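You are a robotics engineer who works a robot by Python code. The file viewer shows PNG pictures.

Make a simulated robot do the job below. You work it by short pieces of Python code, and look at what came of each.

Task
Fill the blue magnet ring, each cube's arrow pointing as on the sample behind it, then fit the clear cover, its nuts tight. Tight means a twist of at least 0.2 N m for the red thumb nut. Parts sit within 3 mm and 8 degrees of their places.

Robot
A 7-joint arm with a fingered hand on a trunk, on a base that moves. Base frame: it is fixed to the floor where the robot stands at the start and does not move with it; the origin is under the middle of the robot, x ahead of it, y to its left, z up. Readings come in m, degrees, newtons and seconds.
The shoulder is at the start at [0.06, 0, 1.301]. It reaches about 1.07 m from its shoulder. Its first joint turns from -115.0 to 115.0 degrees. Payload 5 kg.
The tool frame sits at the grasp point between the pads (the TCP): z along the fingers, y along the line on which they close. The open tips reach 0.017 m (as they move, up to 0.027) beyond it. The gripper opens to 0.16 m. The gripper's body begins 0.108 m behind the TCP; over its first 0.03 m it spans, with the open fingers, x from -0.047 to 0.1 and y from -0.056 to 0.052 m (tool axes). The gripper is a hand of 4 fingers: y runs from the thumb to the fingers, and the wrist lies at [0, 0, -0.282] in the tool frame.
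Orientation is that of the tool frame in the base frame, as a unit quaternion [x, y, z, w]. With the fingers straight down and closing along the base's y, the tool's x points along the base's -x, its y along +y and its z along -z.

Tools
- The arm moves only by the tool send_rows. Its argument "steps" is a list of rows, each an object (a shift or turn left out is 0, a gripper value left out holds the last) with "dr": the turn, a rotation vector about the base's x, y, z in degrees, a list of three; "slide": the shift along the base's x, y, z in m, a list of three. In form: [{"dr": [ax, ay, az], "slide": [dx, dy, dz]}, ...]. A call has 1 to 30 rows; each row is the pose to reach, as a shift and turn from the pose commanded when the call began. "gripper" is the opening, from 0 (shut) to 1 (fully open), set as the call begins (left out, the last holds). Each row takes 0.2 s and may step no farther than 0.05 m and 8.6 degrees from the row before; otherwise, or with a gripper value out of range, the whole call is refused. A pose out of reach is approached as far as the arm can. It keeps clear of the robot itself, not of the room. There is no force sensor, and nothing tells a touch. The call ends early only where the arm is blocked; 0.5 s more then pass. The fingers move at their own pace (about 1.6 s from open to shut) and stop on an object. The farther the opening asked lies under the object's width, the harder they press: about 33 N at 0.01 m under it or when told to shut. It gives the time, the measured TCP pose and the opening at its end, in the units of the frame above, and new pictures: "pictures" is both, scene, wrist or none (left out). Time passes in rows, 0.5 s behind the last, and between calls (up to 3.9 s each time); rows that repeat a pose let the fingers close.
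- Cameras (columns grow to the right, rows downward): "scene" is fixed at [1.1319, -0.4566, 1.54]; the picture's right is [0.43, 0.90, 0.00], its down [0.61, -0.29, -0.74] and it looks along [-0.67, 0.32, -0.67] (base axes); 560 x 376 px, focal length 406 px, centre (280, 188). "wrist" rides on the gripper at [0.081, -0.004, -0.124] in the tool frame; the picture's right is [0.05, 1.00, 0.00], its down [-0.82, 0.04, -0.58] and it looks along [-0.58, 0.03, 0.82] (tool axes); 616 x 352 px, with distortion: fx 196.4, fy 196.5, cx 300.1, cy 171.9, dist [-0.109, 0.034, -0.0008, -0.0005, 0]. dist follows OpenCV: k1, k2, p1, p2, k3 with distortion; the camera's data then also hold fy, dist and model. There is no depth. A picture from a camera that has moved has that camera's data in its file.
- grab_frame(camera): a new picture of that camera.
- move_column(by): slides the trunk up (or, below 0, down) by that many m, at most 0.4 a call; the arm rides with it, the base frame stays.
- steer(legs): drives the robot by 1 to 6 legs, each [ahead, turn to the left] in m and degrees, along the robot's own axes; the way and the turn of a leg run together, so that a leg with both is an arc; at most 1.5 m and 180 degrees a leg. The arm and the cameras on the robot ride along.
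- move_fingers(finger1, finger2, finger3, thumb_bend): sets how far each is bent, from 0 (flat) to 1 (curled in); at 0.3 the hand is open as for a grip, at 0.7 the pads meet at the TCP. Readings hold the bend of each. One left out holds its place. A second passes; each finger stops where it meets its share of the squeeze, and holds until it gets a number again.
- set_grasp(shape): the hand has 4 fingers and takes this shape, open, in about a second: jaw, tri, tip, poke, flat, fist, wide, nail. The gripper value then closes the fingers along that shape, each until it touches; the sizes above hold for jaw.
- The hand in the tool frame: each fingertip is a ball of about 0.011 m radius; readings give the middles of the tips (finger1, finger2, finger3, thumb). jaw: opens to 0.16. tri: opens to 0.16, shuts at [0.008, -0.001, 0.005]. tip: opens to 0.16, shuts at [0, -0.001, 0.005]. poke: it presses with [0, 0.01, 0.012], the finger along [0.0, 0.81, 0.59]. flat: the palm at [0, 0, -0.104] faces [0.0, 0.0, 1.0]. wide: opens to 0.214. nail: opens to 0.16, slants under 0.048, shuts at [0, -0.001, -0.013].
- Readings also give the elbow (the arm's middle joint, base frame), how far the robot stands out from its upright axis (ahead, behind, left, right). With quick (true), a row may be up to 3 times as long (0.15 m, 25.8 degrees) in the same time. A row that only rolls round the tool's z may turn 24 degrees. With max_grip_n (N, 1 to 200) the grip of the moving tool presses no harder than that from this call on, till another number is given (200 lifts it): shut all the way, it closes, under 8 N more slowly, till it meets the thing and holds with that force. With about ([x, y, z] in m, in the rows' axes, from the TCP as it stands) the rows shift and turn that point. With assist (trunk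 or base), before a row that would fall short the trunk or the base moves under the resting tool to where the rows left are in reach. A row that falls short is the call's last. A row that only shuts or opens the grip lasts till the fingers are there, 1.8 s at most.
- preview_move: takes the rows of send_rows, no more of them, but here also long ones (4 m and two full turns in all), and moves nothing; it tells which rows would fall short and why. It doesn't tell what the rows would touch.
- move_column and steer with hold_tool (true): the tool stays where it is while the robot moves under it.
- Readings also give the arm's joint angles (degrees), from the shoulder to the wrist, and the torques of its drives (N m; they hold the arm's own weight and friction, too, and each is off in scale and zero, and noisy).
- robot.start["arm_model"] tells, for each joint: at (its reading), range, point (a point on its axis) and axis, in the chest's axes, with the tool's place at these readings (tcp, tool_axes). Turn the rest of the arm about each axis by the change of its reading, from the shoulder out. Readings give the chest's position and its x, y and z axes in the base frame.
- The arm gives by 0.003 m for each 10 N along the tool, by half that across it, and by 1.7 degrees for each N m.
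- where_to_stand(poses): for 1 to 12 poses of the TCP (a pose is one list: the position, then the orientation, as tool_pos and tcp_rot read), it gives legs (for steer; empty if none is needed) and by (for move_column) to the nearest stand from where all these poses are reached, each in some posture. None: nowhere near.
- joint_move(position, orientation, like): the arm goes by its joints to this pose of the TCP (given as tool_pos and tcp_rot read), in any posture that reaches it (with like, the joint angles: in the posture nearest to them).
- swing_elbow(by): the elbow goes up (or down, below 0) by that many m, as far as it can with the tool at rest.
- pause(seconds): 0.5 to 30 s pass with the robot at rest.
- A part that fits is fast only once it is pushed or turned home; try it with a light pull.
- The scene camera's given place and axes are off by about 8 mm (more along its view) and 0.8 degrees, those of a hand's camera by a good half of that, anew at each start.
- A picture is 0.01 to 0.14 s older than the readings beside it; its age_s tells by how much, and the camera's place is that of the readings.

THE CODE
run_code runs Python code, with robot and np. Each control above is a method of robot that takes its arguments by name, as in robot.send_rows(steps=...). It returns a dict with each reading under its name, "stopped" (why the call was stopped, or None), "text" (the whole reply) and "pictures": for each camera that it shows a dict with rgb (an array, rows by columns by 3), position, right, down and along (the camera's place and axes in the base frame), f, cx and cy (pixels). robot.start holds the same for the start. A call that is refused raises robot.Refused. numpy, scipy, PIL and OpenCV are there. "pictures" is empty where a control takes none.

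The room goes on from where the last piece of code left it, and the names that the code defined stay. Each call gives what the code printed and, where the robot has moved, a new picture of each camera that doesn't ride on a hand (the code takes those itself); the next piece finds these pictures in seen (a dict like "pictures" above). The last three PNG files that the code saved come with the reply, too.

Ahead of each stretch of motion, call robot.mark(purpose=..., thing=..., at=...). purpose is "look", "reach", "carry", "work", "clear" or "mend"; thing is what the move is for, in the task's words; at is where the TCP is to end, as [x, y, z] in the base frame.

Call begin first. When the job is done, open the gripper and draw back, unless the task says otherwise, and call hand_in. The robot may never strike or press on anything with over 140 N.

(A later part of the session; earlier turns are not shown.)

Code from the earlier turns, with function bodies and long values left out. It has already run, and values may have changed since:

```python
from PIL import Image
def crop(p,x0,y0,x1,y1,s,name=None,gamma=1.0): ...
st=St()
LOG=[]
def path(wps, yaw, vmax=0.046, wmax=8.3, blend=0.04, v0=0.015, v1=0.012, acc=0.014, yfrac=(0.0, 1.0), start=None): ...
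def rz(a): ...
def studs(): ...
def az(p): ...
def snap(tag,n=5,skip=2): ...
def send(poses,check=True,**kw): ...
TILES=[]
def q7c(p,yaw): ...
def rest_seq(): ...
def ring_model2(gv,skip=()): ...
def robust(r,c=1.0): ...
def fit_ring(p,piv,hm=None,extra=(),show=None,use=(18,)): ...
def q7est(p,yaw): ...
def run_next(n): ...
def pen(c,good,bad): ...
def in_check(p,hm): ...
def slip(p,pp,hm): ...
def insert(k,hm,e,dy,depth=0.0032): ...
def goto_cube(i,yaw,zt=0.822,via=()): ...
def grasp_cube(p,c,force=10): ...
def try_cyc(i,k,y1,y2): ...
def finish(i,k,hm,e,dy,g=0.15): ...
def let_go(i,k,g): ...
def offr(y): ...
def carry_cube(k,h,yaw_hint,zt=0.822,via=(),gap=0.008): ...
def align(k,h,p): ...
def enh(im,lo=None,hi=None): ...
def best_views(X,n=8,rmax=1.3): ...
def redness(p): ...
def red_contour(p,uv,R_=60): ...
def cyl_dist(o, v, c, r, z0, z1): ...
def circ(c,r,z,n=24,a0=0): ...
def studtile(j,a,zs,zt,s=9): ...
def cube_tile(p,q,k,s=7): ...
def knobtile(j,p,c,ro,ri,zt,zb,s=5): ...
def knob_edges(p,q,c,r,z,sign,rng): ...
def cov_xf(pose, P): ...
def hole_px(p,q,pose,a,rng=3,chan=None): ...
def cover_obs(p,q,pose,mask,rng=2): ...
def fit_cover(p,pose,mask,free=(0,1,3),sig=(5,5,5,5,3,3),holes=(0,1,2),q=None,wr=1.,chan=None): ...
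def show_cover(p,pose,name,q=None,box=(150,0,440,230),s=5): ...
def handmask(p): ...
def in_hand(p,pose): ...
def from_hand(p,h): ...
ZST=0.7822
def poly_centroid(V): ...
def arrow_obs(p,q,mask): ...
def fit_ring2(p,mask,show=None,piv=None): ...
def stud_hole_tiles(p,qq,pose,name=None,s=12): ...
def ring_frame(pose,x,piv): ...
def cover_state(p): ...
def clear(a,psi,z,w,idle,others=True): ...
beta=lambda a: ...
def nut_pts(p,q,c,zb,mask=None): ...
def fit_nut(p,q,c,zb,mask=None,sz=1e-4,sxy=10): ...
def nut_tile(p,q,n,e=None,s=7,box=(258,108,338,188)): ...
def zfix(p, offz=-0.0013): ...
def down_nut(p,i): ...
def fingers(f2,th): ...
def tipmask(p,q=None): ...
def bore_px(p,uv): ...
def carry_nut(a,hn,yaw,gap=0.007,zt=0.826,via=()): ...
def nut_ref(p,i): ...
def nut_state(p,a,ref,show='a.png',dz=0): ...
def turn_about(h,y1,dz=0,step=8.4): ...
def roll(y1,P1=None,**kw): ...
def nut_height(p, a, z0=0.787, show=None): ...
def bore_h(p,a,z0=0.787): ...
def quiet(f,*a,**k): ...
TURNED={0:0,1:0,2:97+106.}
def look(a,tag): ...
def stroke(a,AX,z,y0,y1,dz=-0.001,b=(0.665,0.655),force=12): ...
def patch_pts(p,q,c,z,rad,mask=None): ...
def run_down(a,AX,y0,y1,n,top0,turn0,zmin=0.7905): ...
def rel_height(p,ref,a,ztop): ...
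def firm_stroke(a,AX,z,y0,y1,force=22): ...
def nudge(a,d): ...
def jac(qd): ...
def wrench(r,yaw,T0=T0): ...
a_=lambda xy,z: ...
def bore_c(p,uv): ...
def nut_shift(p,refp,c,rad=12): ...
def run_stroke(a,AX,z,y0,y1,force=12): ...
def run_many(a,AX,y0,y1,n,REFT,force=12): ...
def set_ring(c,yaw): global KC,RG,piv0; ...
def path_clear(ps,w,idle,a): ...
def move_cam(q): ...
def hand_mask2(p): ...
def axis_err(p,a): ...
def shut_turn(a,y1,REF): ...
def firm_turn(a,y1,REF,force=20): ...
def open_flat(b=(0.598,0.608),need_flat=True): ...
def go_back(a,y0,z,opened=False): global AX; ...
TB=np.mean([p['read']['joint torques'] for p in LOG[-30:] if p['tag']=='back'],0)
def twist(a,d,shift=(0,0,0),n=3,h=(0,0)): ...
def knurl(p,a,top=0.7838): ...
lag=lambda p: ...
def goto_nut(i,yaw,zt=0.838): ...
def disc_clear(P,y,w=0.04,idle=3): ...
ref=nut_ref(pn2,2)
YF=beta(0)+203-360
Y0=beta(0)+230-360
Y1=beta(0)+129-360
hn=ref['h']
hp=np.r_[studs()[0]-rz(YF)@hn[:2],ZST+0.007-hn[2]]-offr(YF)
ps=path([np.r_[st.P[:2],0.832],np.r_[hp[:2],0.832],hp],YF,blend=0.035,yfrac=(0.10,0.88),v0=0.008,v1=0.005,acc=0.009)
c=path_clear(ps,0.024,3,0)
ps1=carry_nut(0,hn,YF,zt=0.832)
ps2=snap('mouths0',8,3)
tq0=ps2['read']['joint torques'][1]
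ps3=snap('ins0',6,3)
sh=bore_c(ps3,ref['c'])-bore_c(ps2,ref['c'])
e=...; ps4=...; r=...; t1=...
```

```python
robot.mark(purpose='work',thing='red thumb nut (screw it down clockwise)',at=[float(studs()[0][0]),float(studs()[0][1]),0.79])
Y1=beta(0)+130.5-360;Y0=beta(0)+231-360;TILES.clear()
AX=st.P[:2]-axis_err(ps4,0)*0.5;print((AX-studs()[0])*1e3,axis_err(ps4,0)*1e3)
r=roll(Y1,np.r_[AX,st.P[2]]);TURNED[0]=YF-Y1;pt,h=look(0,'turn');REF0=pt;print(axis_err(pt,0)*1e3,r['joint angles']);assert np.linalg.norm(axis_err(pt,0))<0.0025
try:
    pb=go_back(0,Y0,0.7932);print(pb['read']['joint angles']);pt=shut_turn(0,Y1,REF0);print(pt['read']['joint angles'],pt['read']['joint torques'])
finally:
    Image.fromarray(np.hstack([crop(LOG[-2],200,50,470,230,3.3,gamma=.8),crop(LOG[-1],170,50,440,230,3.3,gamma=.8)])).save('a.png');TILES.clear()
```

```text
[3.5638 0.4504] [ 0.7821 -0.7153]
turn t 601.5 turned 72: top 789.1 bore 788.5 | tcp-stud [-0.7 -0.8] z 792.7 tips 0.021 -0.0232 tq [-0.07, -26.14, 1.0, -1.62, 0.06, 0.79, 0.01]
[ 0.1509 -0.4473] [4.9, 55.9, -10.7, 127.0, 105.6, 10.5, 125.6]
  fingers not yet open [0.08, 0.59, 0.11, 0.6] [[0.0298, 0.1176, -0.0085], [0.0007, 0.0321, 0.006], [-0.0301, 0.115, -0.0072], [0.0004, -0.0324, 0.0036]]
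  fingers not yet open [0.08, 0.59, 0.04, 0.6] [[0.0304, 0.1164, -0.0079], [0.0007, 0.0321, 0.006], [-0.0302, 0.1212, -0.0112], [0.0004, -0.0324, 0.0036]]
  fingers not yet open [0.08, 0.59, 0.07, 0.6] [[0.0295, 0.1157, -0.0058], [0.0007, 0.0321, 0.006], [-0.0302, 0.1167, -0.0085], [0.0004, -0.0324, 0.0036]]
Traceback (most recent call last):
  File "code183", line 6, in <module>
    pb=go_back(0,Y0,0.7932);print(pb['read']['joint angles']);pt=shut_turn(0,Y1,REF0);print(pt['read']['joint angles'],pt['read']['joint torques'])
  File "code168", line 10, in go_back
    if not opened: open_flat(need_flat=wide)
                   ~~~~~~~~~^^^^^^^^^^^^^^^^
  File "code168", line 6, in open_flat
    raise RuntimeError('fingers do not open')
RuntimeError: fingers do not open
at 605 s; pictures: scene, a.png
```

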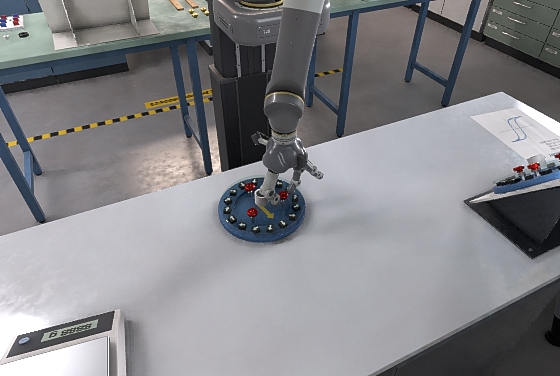

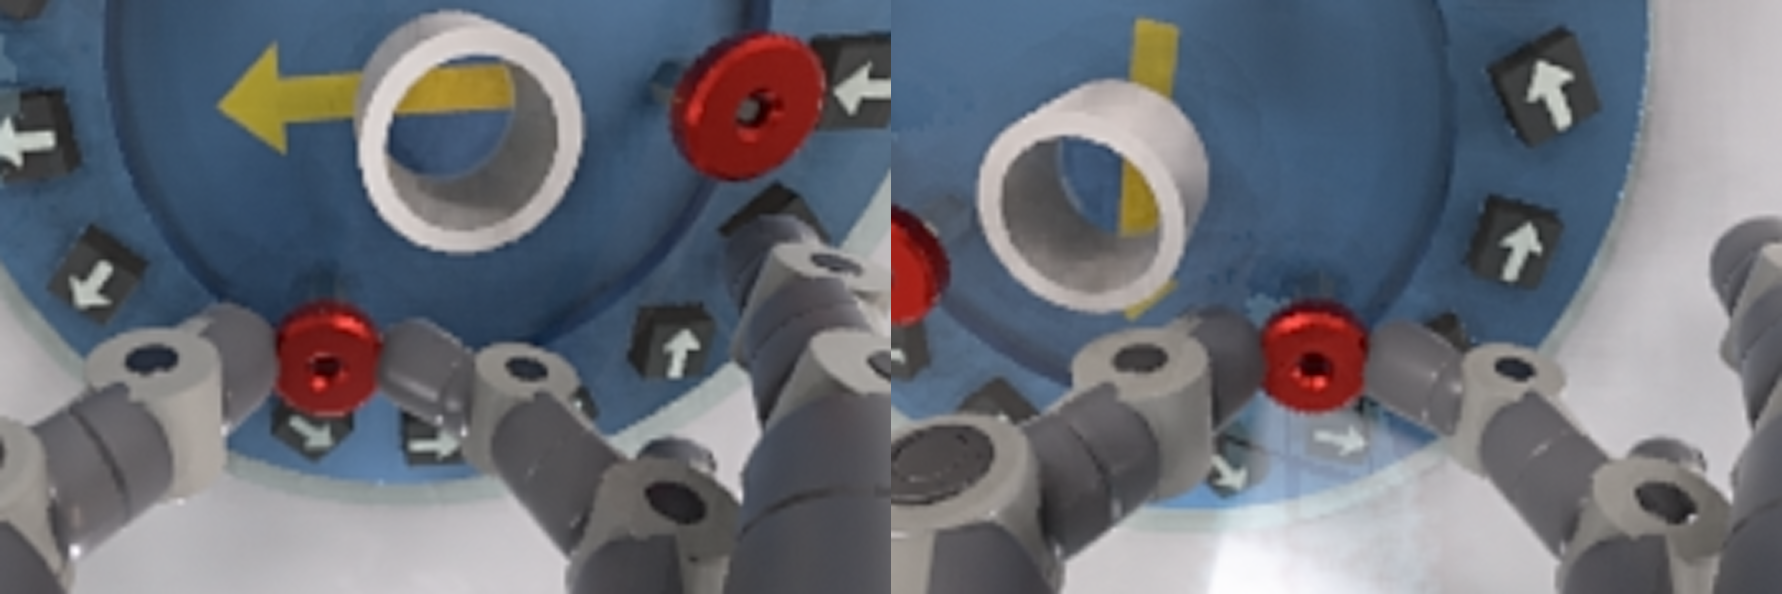

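```python
r=roll(YF,np.r_[AX,0.7932],gripper=0.25);pb,h=look(0,'back');print(r['bend'],r['fingertips'],axis_err(pb,0)*1e3,r['joint angles'])
assert np.linalg.norm(axis_err(pb,0))<0.0026
AX=AX-0.3*axis_err(pb,0)
```

```text
back t 606.7 turned 72: top 787.9 bore 787.9 | tcp-stud [ 0.6 -0.4] z 792.0 tips 0.0304 -0.0324 tq [1.85, -26.32, -3.84, -0.96, 0.25, -0.02, 0.05]
[0.02, 0.6, 0.01, 0.6] [[0.0307, 0.1243, -0.0146], [0.0005, 0.0304, 0.0054], [-0.0302, 0.1244, -0.0147], [0.0004, -0.0324, 0.0036]] [0.4811 0.5043] [-5.7, 58.6, -21.0, 126.6, 95.0, 21.1, 62.8]
at 607 s; pictures: scene
```

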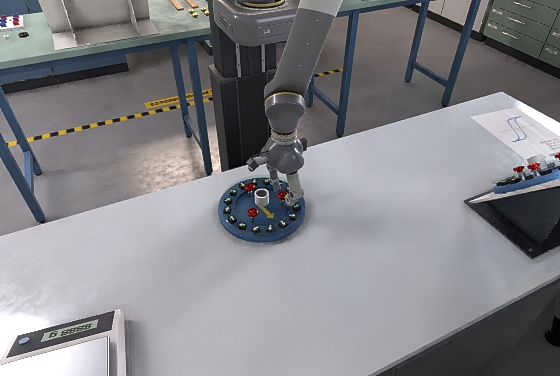

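```python
try:
    pb=go_back(0,Y0,0.7932,opened=True);pt=shut_turn(0,Y1,REF0);print(pb['read']['joint angles'],pt['read']['joint angles'])
    for it in range(3):
        pb=go_back(0,Y0,0.7928);pt=shut_turn(0,Y1,REF0)
finally:
    Image.fromarray(np.hstack([crop(LOG[-2],200,50,470,230,3.3,gamma=.8),crop(LOG[-1],170,50,440,230,3.3,gamma=.8)])).save('a.png');TILES.clear()
```

```text
back axis [0.5 0.4] q7 0.04 top 787.3
turned  173 rel -0.18 top 788.7 z 791.9 gap 46.4 dt 1.6 axis [1.2 0. ] q7 0.06 | [-7.8, 59.2, -23.0, 126.5, 93.8, 23.1, 36.3] [4.7, 56.3, -10.8, 126.6, 104.1, 10.5, 128.0]
back axis [0.3 0.6] q7 0.11 top 787.3
turned  274 rel -0.52 top 788.3 z 791.6 gap 44.9 dt 1.6 axis [ 1.2 -0.3] q7 -0.05 | back axis [1.1 0.5] q7 0.08 top 787.0
turned  374 rel -0.68 top 788.4 z 791.0 gap 44.5 dt 1.6 axis [ 1.3 -0.2] q7 0.14 | back axis [-0.  -0.6] q7 0.03 top 787.1
turned  474 rel -1.02 top 787.7 z 791.6 gap 44.7 dt 1.6 axis [ 0.9 -0.2] q7 0.08 |
at 627 s; pictures: scene, a.png
```

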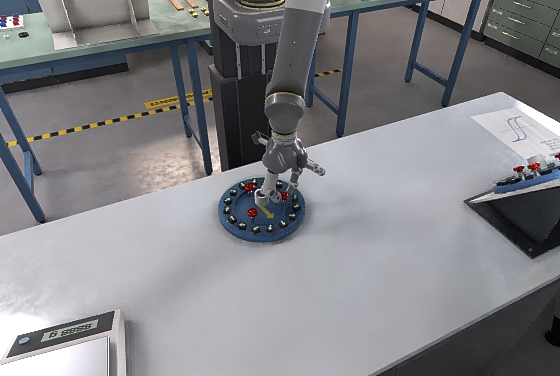

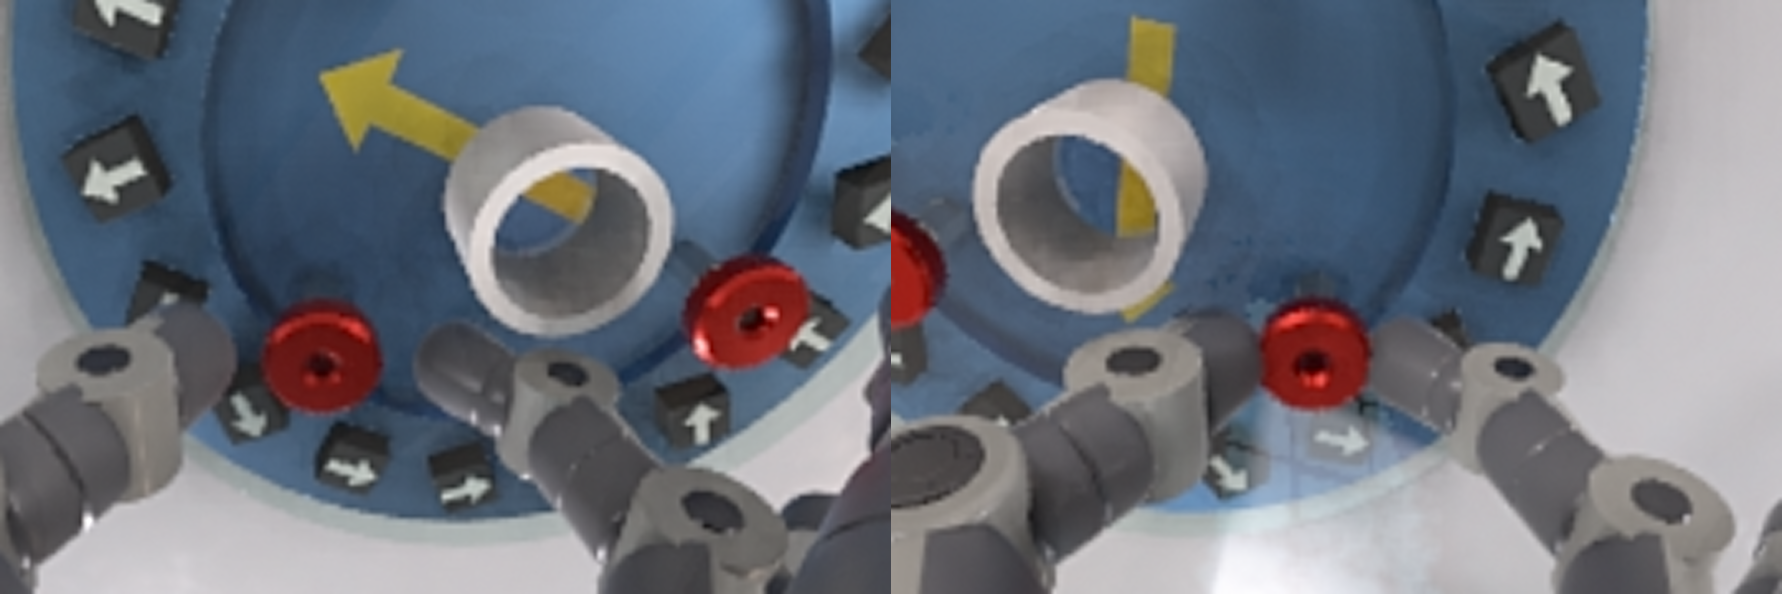

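```python
AX=AX+[-0.0003,0]
def fingers_run(n):
    global pb,pt
    try:
        for it in range(n):
            top=0.7883-TURNED[0]/360*0.00095
            pb=go_back(0,Y0,max(0.7920,top+0.0055));pt=shut_turn(0,Y1,REF0)
            if pt['read']['joint torques'][6]>0.19: break
    finally:
        Image.fromarray(np.hstack([crop(LOG[-2],200,50,470,230,3.3,gamma=.8),crop(LOG[-1],170,50,440,230,3.3,gamma=.8)])).save('a.png');TILES.clear()
fingers_run(5)
```

```text
back axis [-0.3 -0. ] q7 0.02 top 786.1
turned  575 rel -1.26 top 787.4 z 791.6 gap 45.3 dt 1.7 axis [-0.2 -0.4] q7 0.01 | back axis [-1.1  1. ] q7 0.07 top 786.3
turned  676 rel -1.48 top 787.3 z 791.5 gap 46.2 dt 1.7 axis [ 0.1 -0.5] q7 0.07 | back axis [1.1 0.7] q7 0.08 top 785.3
turned  776 rel -1.70 top 786.9 z 790.3 gap 46.3 dt 1.7 axis [0.3 0.4] q7 0.0 | back axis [-0.1  0.5] q7 0.09 top 785.6
turned  876 rel -1.96 top 786.5 z 790.8 gap 45.4 dt 1.7 axis [0.3 0.2] q7 0.02 | back axis [-0.4  0.1] q7 0.12 top 785.1
turned  977 rel -2.26 top 786.7 z 790.7 gap 44.9 dt 1.7 axis [-0.2 -0.5] q7 0.04 |
at 656 s; pictures: scene, a.png
```

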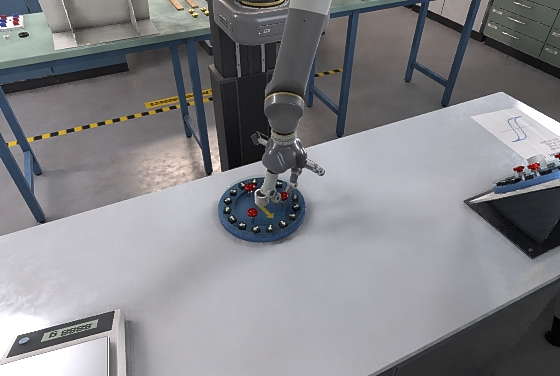

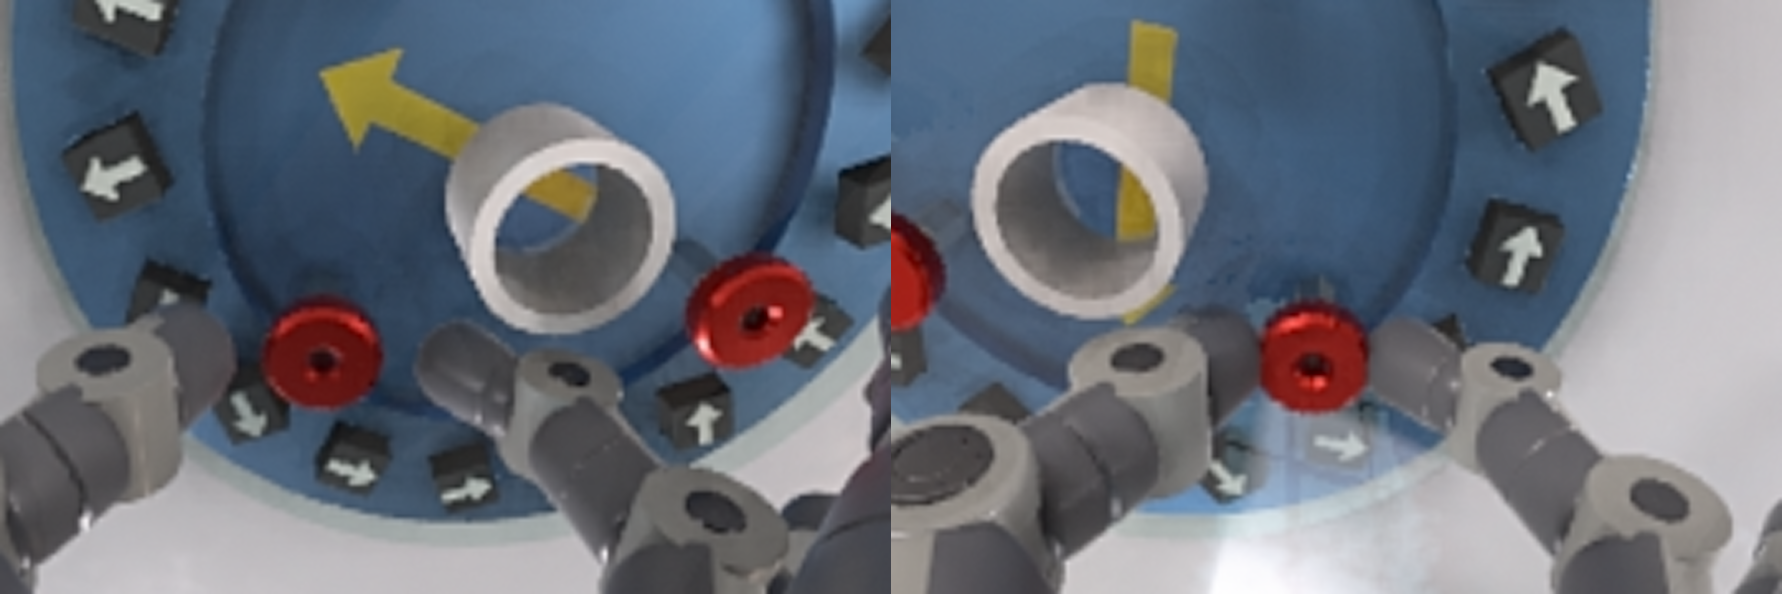

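```python
fingers_run(6)
```

```text
back axis [-0.3  0.1] q7 0.01 top 784.9
turned 1078 rel -2.57 top 786.0 z 790.2 gap 45.2 dt 1.6 axis [-0.5 -0. ] q7 0.09 | back axis [-0.  -0.7] q7 0.0 top 785.1
turned 1178 rel -2.66 top 785.9 z 790.7 gap 46.3 dt 1.7 axis [-0.2 -0.2] q7 0.01 | back axis [0.5 0.2] q7 0.07 top 784.1
  loose 0.0493 [[0.0304, 0.1233, -0.014], [0.0, 0.0268, 0.0075], [-0.0301, 0.1263, -0.0163], [0.0002, -0.0225, 0.0052]]
turned 1278 rel -2.92 top 785.4 z 790.7 gap 46.0 dt 1.7 axis [ 0.7 -0.4] q7 0.01 | back axis [-0.   0.4] q7 0.02 top 784.3
  loose 0.0489 [[0.0304, 0.1233, -0.014], [0.0007, 0.0266, 0.0081], [-0.0301, 0.1263, -0.0163], [0.0007, -0.0223, 0.0039]]
turned 1379 rel -3.12 top 785.0 z 790.9 gap 46.1 dt 1.7 axis [ 0.5 -0.1] q7 0.0 | back axis [ 0.4 -0.2] q7 0.09 top 783.5
turned 1480 rel -3.36 top 785.0 z 790.7 gap 46.6 dt 1.8 axis [ 0.5 -0.3] q7 0.0 | back axis [0.6 0.2] q7 0.03 top 783.7
turned 1580 rel -3.63 top 784.3 z 791.0 gap 45.8 dt 1.7 axis [ 0. -0.] q7 -0.01 |
at 693 s; pictures: scene, a.png
```

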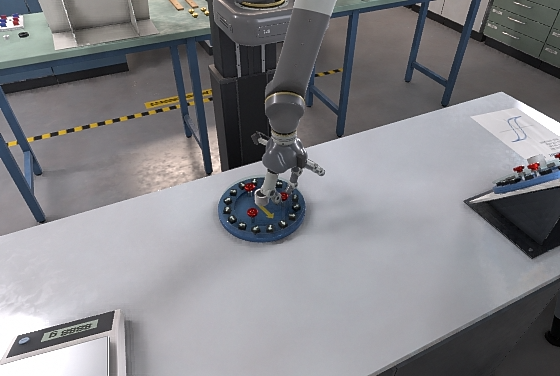

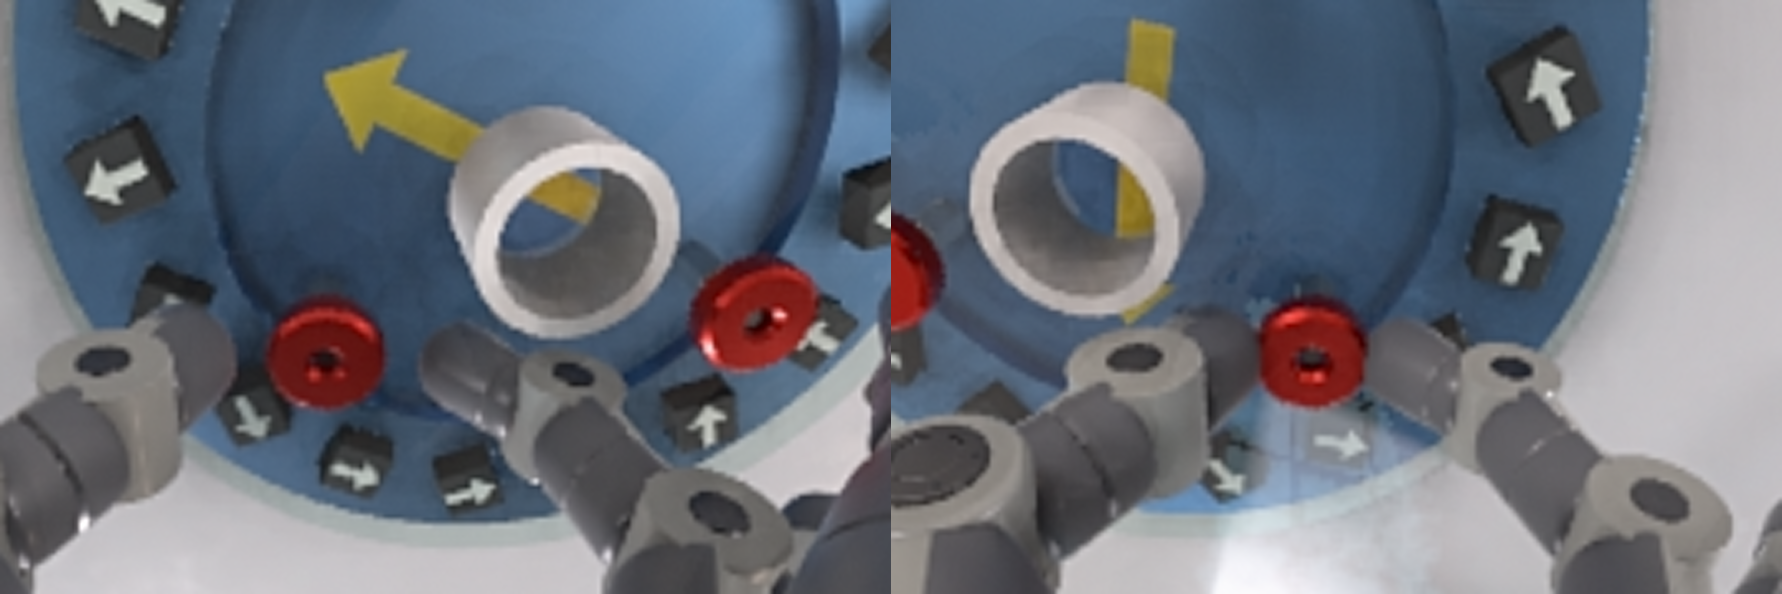

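```python
try:
    for it in range(4):
        pb=go_back(0,YF,0.7911);pt,e=firm_turn(0,Y1,REF0)
        if pt['read']['joint torques'][6]>0.135 or e>0.002: break
finally:
    Image.fromarray(np.hstack([crop(LOG[-2],200,50,470,230,3.3,gamma=.8),crop(LOG[-1],170,50,440,230,3.3,gamma=.8)])).save('a.png');TILES.clear()
```

```text
back axis [-0.2 -0.3] q7 0.04 top 783.0
turned 1652 rel -3.85 top 784.4 z 789.3 gap 39.7 dt 3.1 axis [-0.3  0.2] tq [-0.14, -0.05, 0.04] | back axis [-0.2 -0.2] q7 0.06 top 782.6
turned 1725 rel -3.85 top 784.8 z 789.9 gap 45.6 dt 2.1 axis [1.  0.1] tq [0.03, 0.2, 0.13] | back axis [0.1 0.1] q7 0.13 top 782.7
turned 1798 rel -3.92 top 784.3 z 789.9 gap 43.3 dt 2.1 axis [3.2 1. ] tq [-0.13, -0.56, 0.22] |
at 709 s; pictures: scene, a.png
```

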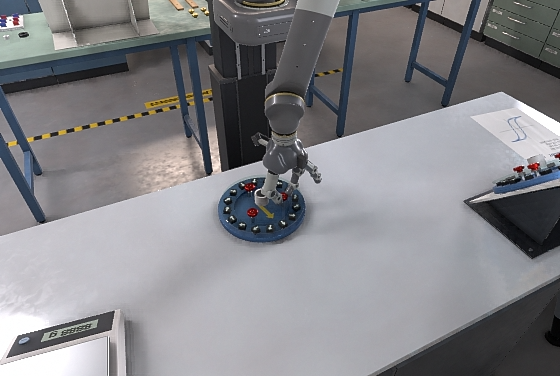

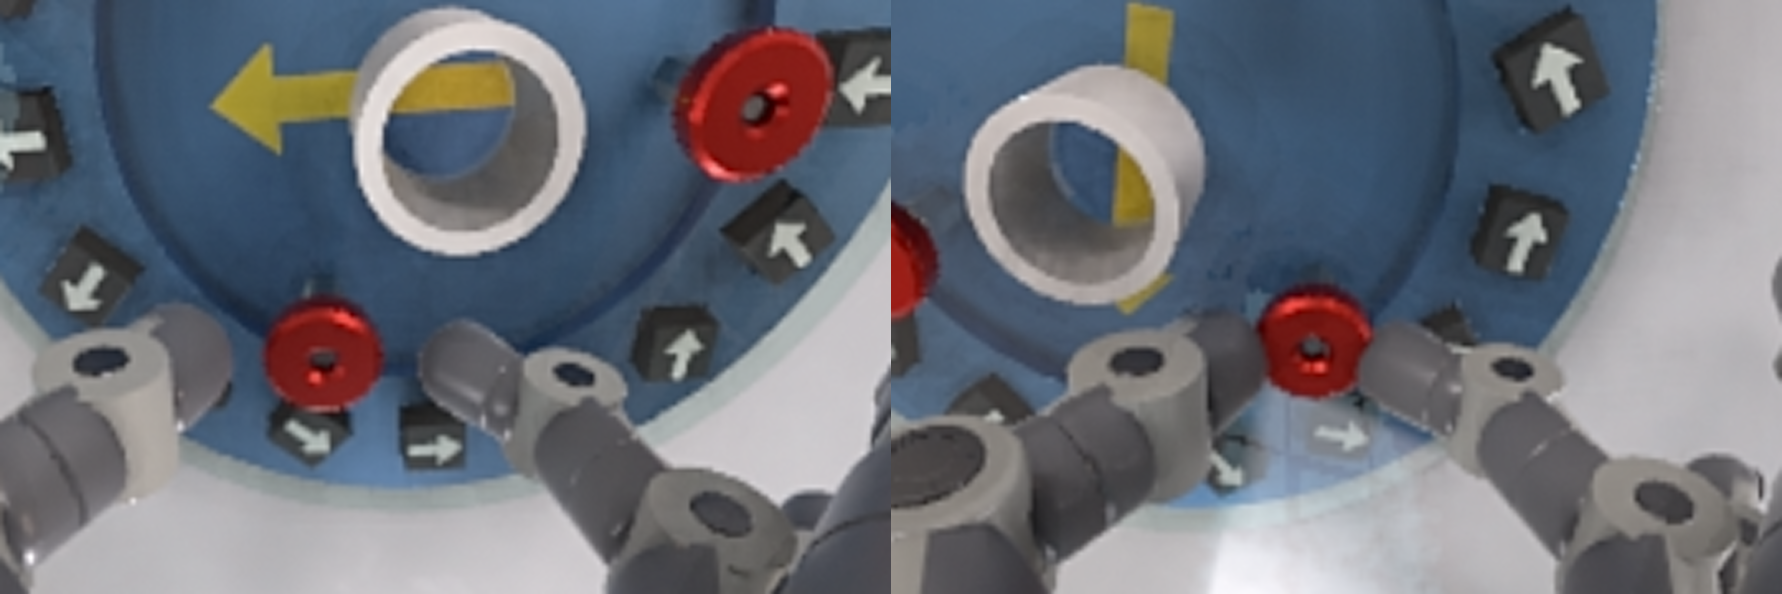

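```python
robot.mark(purpose='work',thing='red thumb nut (tighten)',at=[float(studs()[0][0]),float(studs()[0][1]),0.789])
def hard_grip(a):
    global TB
    TB=np.mean([p['read']['joint torques'] for p in LOG[-9:] if p['tag']=='back'],0);TB[6]=0.05;print(TB)
    r=send([(st.P,st.yaw)]*6,check=False,gripper=0.0,max_grip_n=200);print(r['time'],r['width'],r['bend'],r['fingertips'][1],r['fingertips'][3],np.round(wrench(r,st.yaw,TB),2))
    r=robot.move_fingers(finger2=0.68,thumb_bend=0.672);st.last=r;print(r['time'],r['bend'],r['fingertips'][1],r['fingertips'][3],np.round(wrench(r,st.yaw,TB),2))
    r=send([(st.P,st.yaw)]*5,check=False,gripper=0.0,max_grip_n=200);print(r['time'],r['width'],r['bend'],r['fingertips'][1],r['fingertips'][3],np.round(wrench(r,st.yaw,TB),2))
    p,h=look(a,'hard');print('axis (level)',rz(-st.yaw)@axis_err(p,a)*1e3);crop(p,240,110,360,200,9,'a.png',gamma=.7);return p
pb=go_back(0,beta(0)+201-360,0.7904);p=hard_grip(0)
```

```text
back axis [-0.3  0.2] q7 0.04 top 782.3
[  1.466 -26.338  -5.03   -0.858   0.17   -0.108   0.05 ]
712.8 0.0228 [0.13, 0.66, 0.15, 0.64] [0.0001, 0.0205, 0.006] [-0.0002, -0.0232, 0.0034] [-2.14  0.41  0.94 -0.06]
714.1 [0.19, 0.64, 0.21, 0.64] [0.0, 0.0203, 0.0088] [-0.0005, -0.0253, 0.0057] [-1.85 -3.14 -7.63 -0.06]
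715.3 0.0171 [0.24, 0.66, 0.17, 0.64] [-0.0006, 0.0195, 0.0071] [-0.0006, -0.0237, 0.0032] [-3.81 -3.08 -6.97 -0.07]
hard t 715.3 turned 1798: top 783.5 bore 784.2 | tcp-stud [-1.4  0.5] z 790.9 tips 0.0195 -0.0237 tq [1.98, -25.02, -6.58, -2.83, 0.64, -0.62, -0.03]
axis (level) [1.4324 1.4006]
at 715 s; pictures: scene, a.png
```

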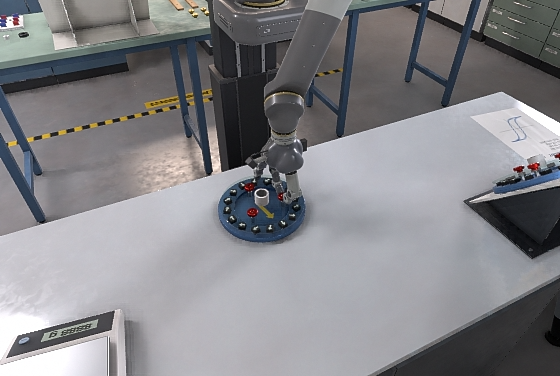

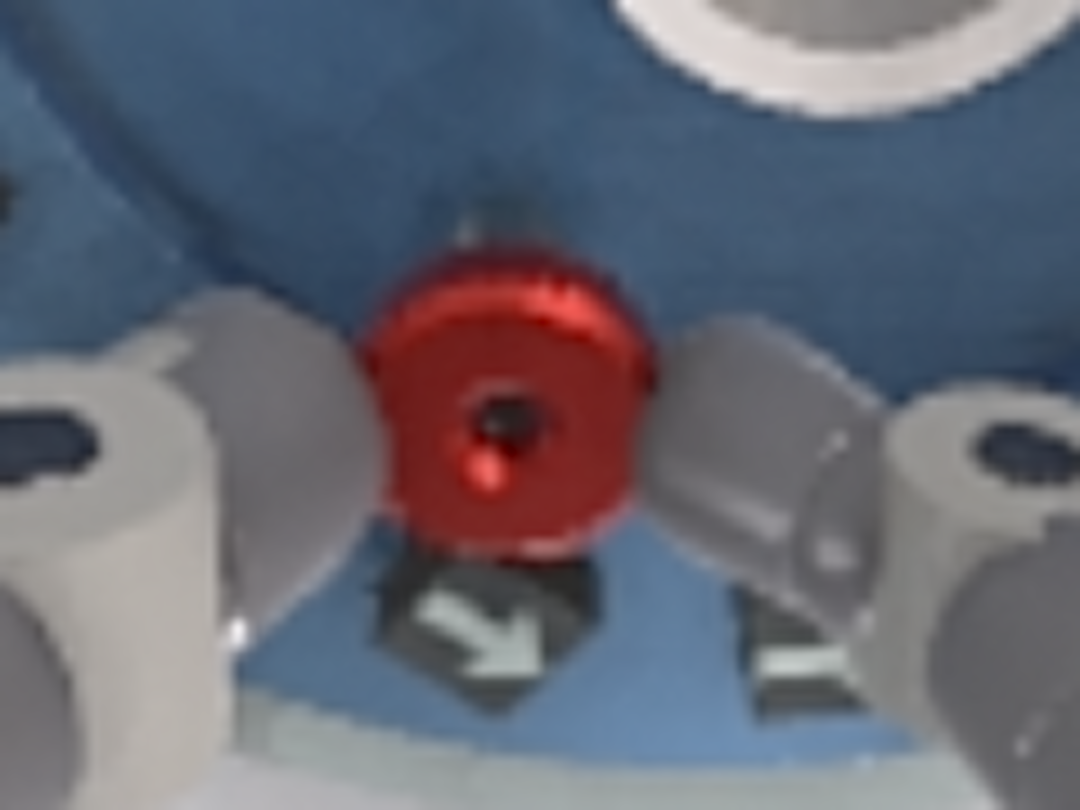

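```python
r=robot.move_fingers(thumb_bend=0.68);st.last=r;print(r['time'],r['bend'],r['fingertips'][1],r['fingertips'][3],np.round(wrench(r,st.yaw,TB),2))
r=send([(st.P,st.yaw)]*5,check=False,gripper=0.0,max_grip_n=200);print(r['time'],r['width'],r['bend'],r['fingertips'][1],r['fingertips'][3],np.round(wrench(r,st.yaw,TB),2))
p,h=look(0,'hard');print('axis (level)',rz(-st.yaw)@axis_err(p,0)*1e3);crop(p,240,110,360,200,9,'a.png',gamma=.7)
```

```text
716.6 [0.25, 0.7, 0.19, 0.68] [0.0002, 0.0119, 0.0055] [-0.0006, -0.0263, 0.0088] [ -9.11  -5.92 -14.93   0.07]
718.1 0.007 [0.13, 0.66, 0.12, 0.68] [-0.0007, 0.018, 0.0063] [-0.0003, -0.0209, 0.007] [-7.8   1.94 -9.14  0.06]
hard t 718.1 turned 1798: top 782.5 bore 786.4 | tcp-stud [0.6 3.3] z 792.0 tips 0.018 -0.0209 tq [4.36, -21.55, -8.67, 0.13, 0.32, -1.95, 0.1]
axis (level) [ 4.0951 -0.7207]
at 718 s; pictures: scene, a.png
```

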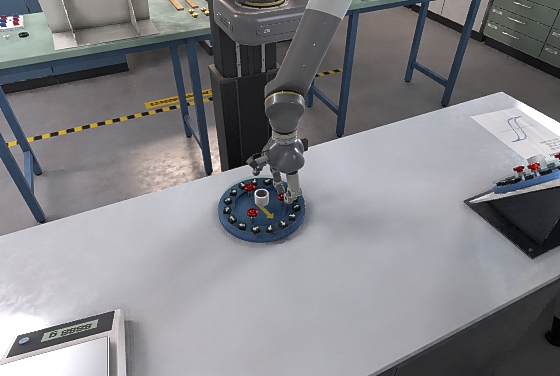

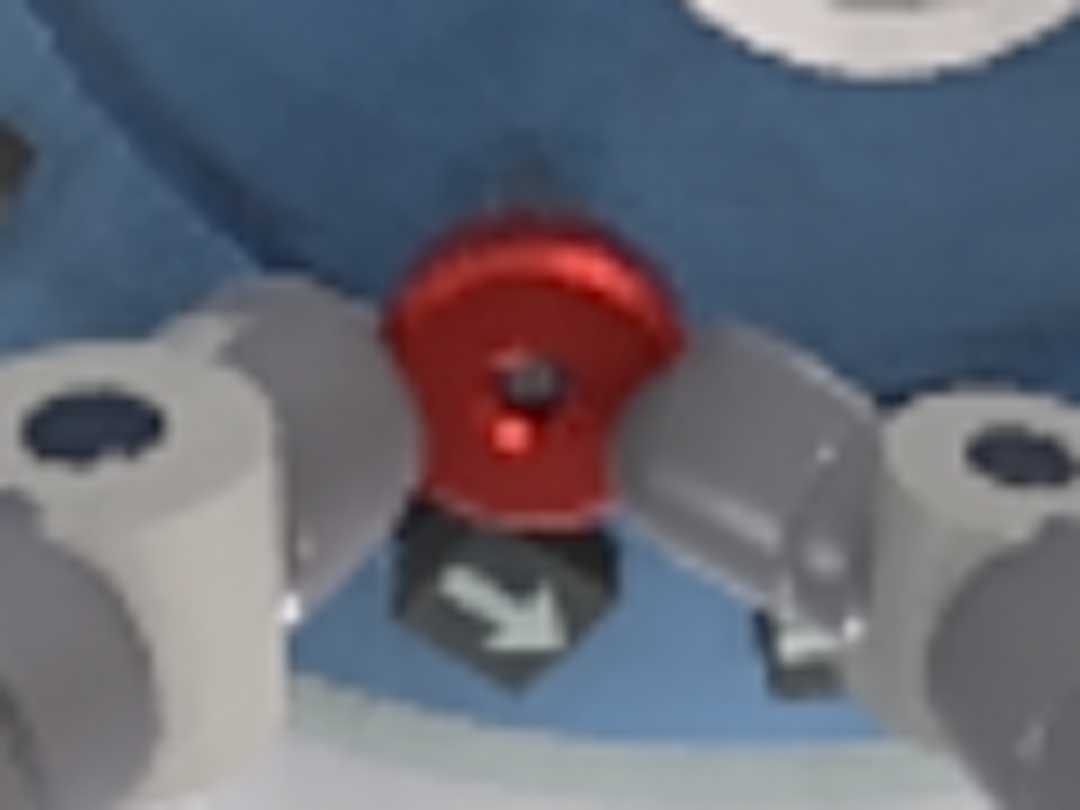

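```python
open_flat(need_flat=False)
r=send([(np.r_[AX+rz(st.yaw)@[-0.0009,0],0.7904],st.yaw)]);p,h=look(0,'back');e=rz(-st.yaw)@axis_err(p,0);print('axis (level)',e*1e3,r['bend']);fit_ring2(p,hand_mask2(p),piv=np.r_[studs()[0],ZST])
crop(p,240,110,360,200,9,'a.png',gamma=.7)
```

```text
back t 720.1 turned 1798: top 782.2 bore 785.0 | tcp-stud [-1.  -0.1] z 789.5 tips 0.0349 -0.0335 tq [0.81, -24.91, -5.54, 0.02, 0.14, 0.03, 0.07]
axis (level) [0.8059 1.0535] [0.0, 0.58, 0.01, 0.59]
  ring [ 2.55 -1.38  0.09  0.15 -0.05 -0.06] sd [0.41 0.37 0.24 0.25 0.17 0.17] arrows 2 rms 0.16 rim 32
at 720 s; pictures: scene, a.png
```

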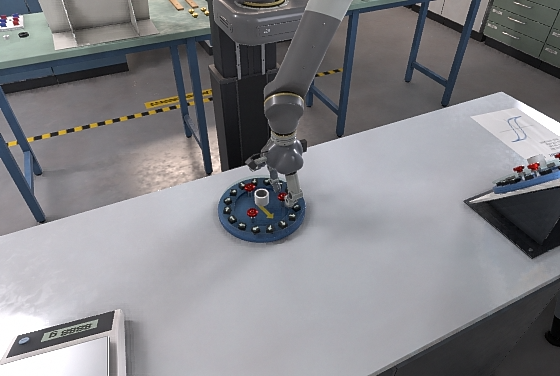

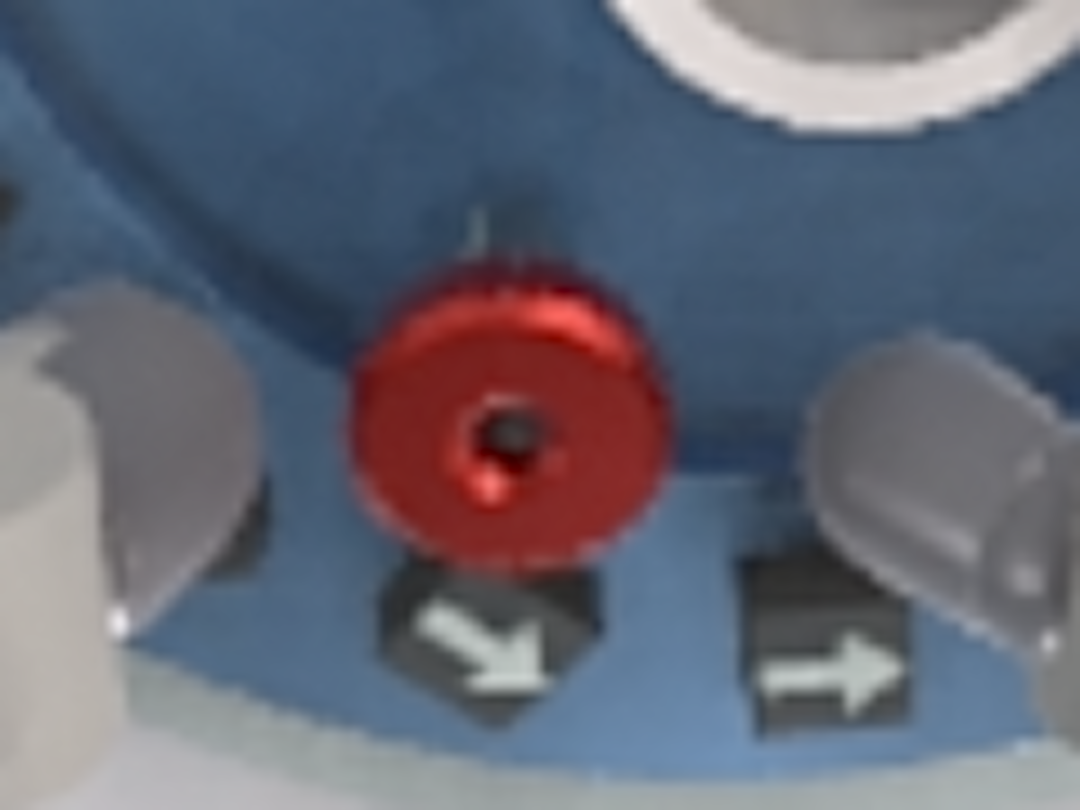

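```python
r=send([(st.P+np.r_[rz(st.yaw)@[-0.0012,-0.0013],0],st.yaw)]);p,h=look(0,'back');e=rz(-st.yaw)@axis_err(p,0);print('axis (level)',e*1e3)
assert abs(e[0])<0.0009
r=send([(st.P,st.yaw)]*3,check=False,gripper=0.0,max_grip_n=200);print(r['time'],r['width'],r['bend'],r['fingertips'][1],r['fingertips'][3],np.round(wrench(r,st.yaw,TB),2))
r=robot.move_fingers(thumb_bend=0.682);st.last=r;print(r['time'],r['bend'],r['fingertips'][1],r['fingertips'][3],np.round(wrench(r,st.yaw,TB),2))
r=send([(st.P,st.yaw)]*5,check=False,gripper=0.0,max_grip_n=200);print(r['time'],r['width'],r['bend'],r['fingertips'][1],r['fingertips'][3],np.round(wrench(r,st.yaw,TB),2))
p,h=look(0,'hard');print('axis (level)',rz(-st.yaw)@axis_err(p,0)*1e3);crop(p,240,110,360,200,9,'a.png',gamma=.7)
```

```text
back t 720.8 turned 1798: top 782.5 bore 785.6 | tcp-stud [ 0.9 -1.7] z 790.9 tips 0.033 -0.0318 tq [1.32, -25.29, -5.3, -0.11, 0.17, -0.26, 0.01]
axis (level) [-0.8557 -0.8593]
721.9 0.023 [0.04, 0.64, 0.05, 0.65] [-0.0001, 0.0226, 0.0061] [-0.0006, -0.023, 0.0044] [ 0.46  0.97 -1.84 -0.11]
722.8 [0.12, 0.66, 0.1, 0.68] [0.0001, 0.0201, 0.0054] [0.0003, -0.0228, 0.008] [  1.17  -2.77 -10.2    0.02]
724.3 0.0146 [0.23, 0.65, 0.24, 0.68] [-0.0003, 0.0221, 0.0063] [0.0003, -0.0192, 0.0068] [ 3.33  4.06 -6.26  0.04]
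hard t 724.3 turned 1798: top 783.2 bore 785.8 | tcp-stud [ 2.2 -3.7] z 791.5 tips 0.0221 -0.0192 tq [0.64, -22.21, -2.41, 1.93, -0.38, 0.24, 0.1]
axis (level) [-2.9355 -2.0397]
at 724 s; pictures: scene, a.png
```

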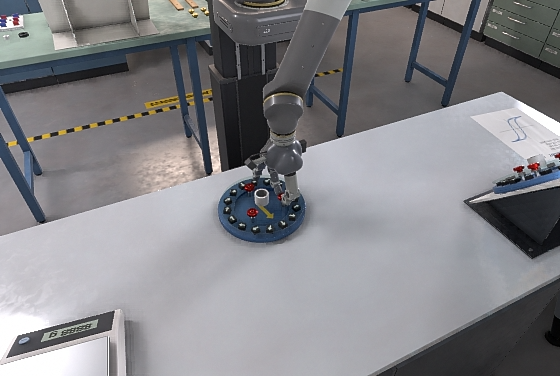

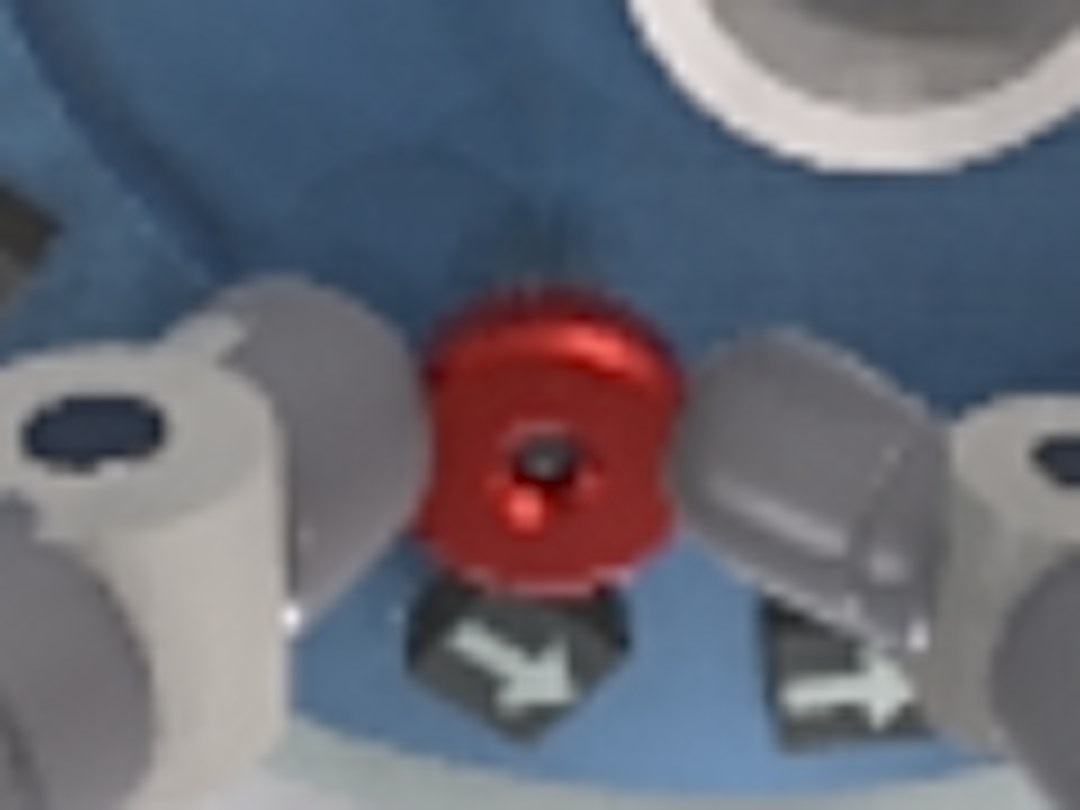

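```python
p=twist(0,12,(0,-0.0013,0.0),n=4,h=(0.0009,0.0009))
```

```text
part t 725.4 turned 1810: top 782.8 bore 785.9 | tcp-stud [ 2.4 -1.9] z 791.1 tips 0.0221 -0.0192 tq [1.15, -24.63, -3.94, -0.85, 0.46, -0.13, 0.3]
   0.0149 [-0.0003, 0.0221, 0.0063] [0.0003, -0.0192, 0.0068] wrench [ 0.09 -0.34 -6.38  0.25] axis (level) [-0.6 -2.7] lag 0.72
at 725 s; pictures: scene, a.png
```

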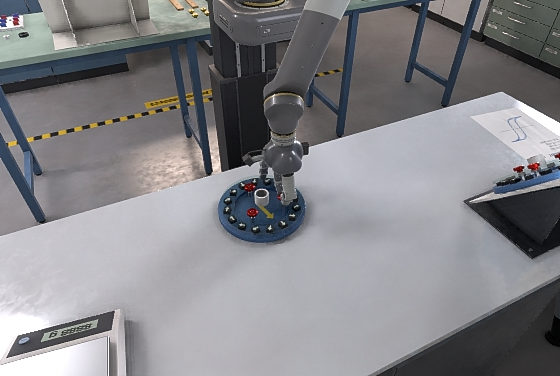

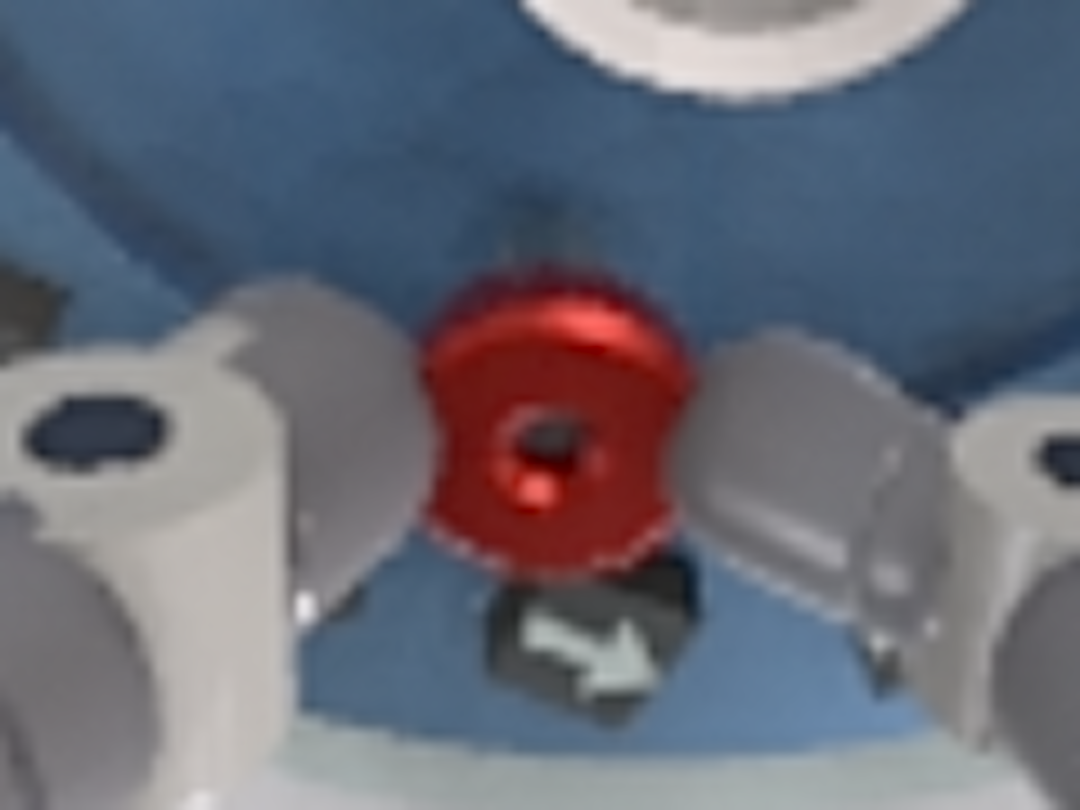

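```python
p=twist(0,7,(0,-0.0002,0.0),n=3,h=(0.0006,0.0025))
```

```text
part t 726.6 turned 1816: top 782.3 bore 786.0 | tcp-stud [ 1.9 -2.4] z 791.1 tips 0.0221 -0.0192 tq [1.57, -23.05, -5.6, 0.51, 0.32, -0.36, 0.37]
   0.0149 [-0.0003, 0.0221, 0.0063] [0.0003, -0.0192, 0.0068] wrench [-1.55  1.45 -5.47  0.32] axis (level) [-0.9 -2.5] lag 0.67
at 727 s; pictures: scene, a.png
```

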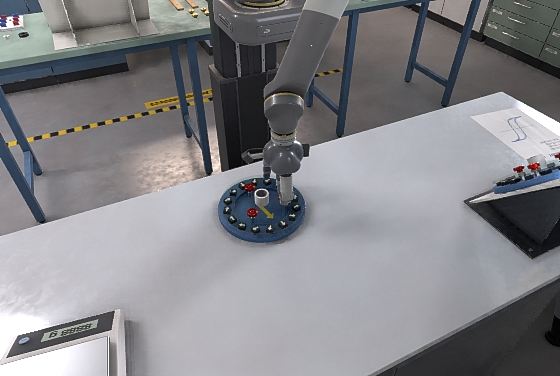

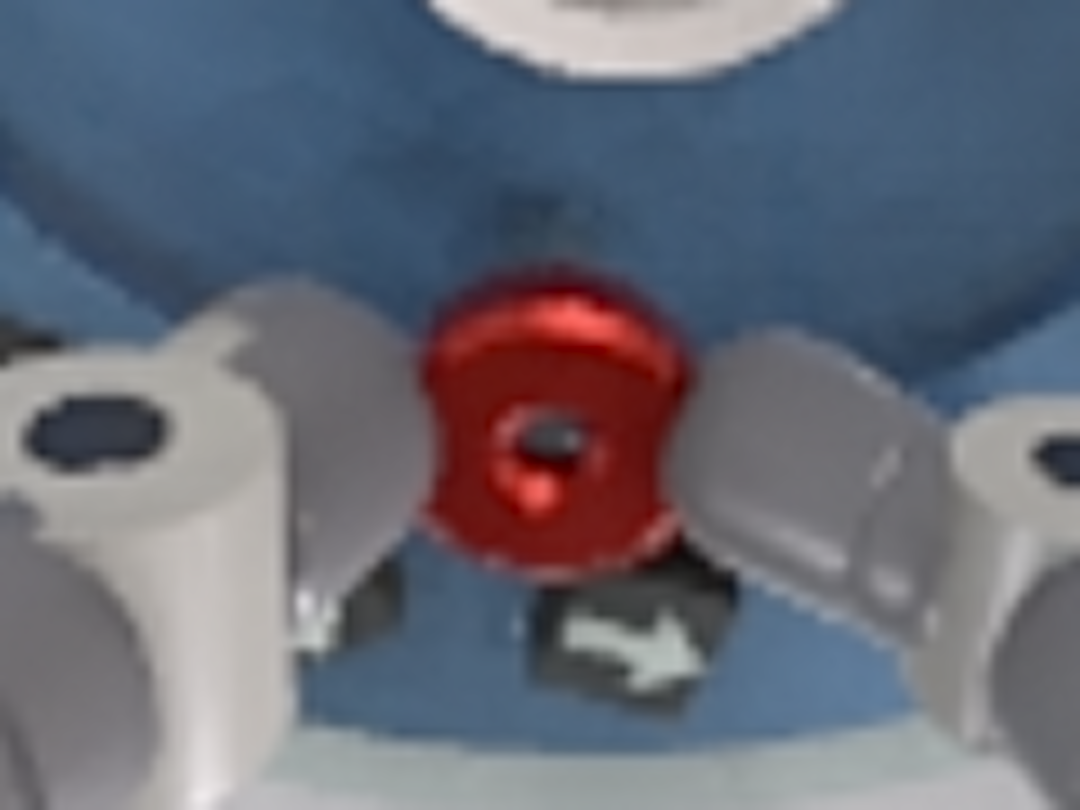

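```python
p=twist(0,12,(0,0,0.0),n=4,h=(0.0006,0.0025));fit_ring2(p,hand_mask2(p),piv=np.r_[studs()[0],ZST]);
```

```text
part t 727.8 turned 1828: top 782.5 bore 786.7 | tcp-stud [ 2.6 -4. ] z 791.2 tips 0.0242 -0.0192 tq [1.33, -23.22, -2.84, 0.52, 0.15, 0.05, 0.43]
   0.0151 [0.0004, 0.0242, 0.0055] [0.0003, -0.0192, 0.0068] wrench [ 0.48  2.66 -7.11  0.36] axis (level) [-1.5 -4.2] lag 0.90
  ring [ 2.04 -0.8   0.23  0.11 -0.1  -0.1 ] sd [0.3  0.26 0.19 0.14 0.14 0.17] arrows 4 rms 0.24 rim 36
at 728 s; pictures: scene, a.png
```

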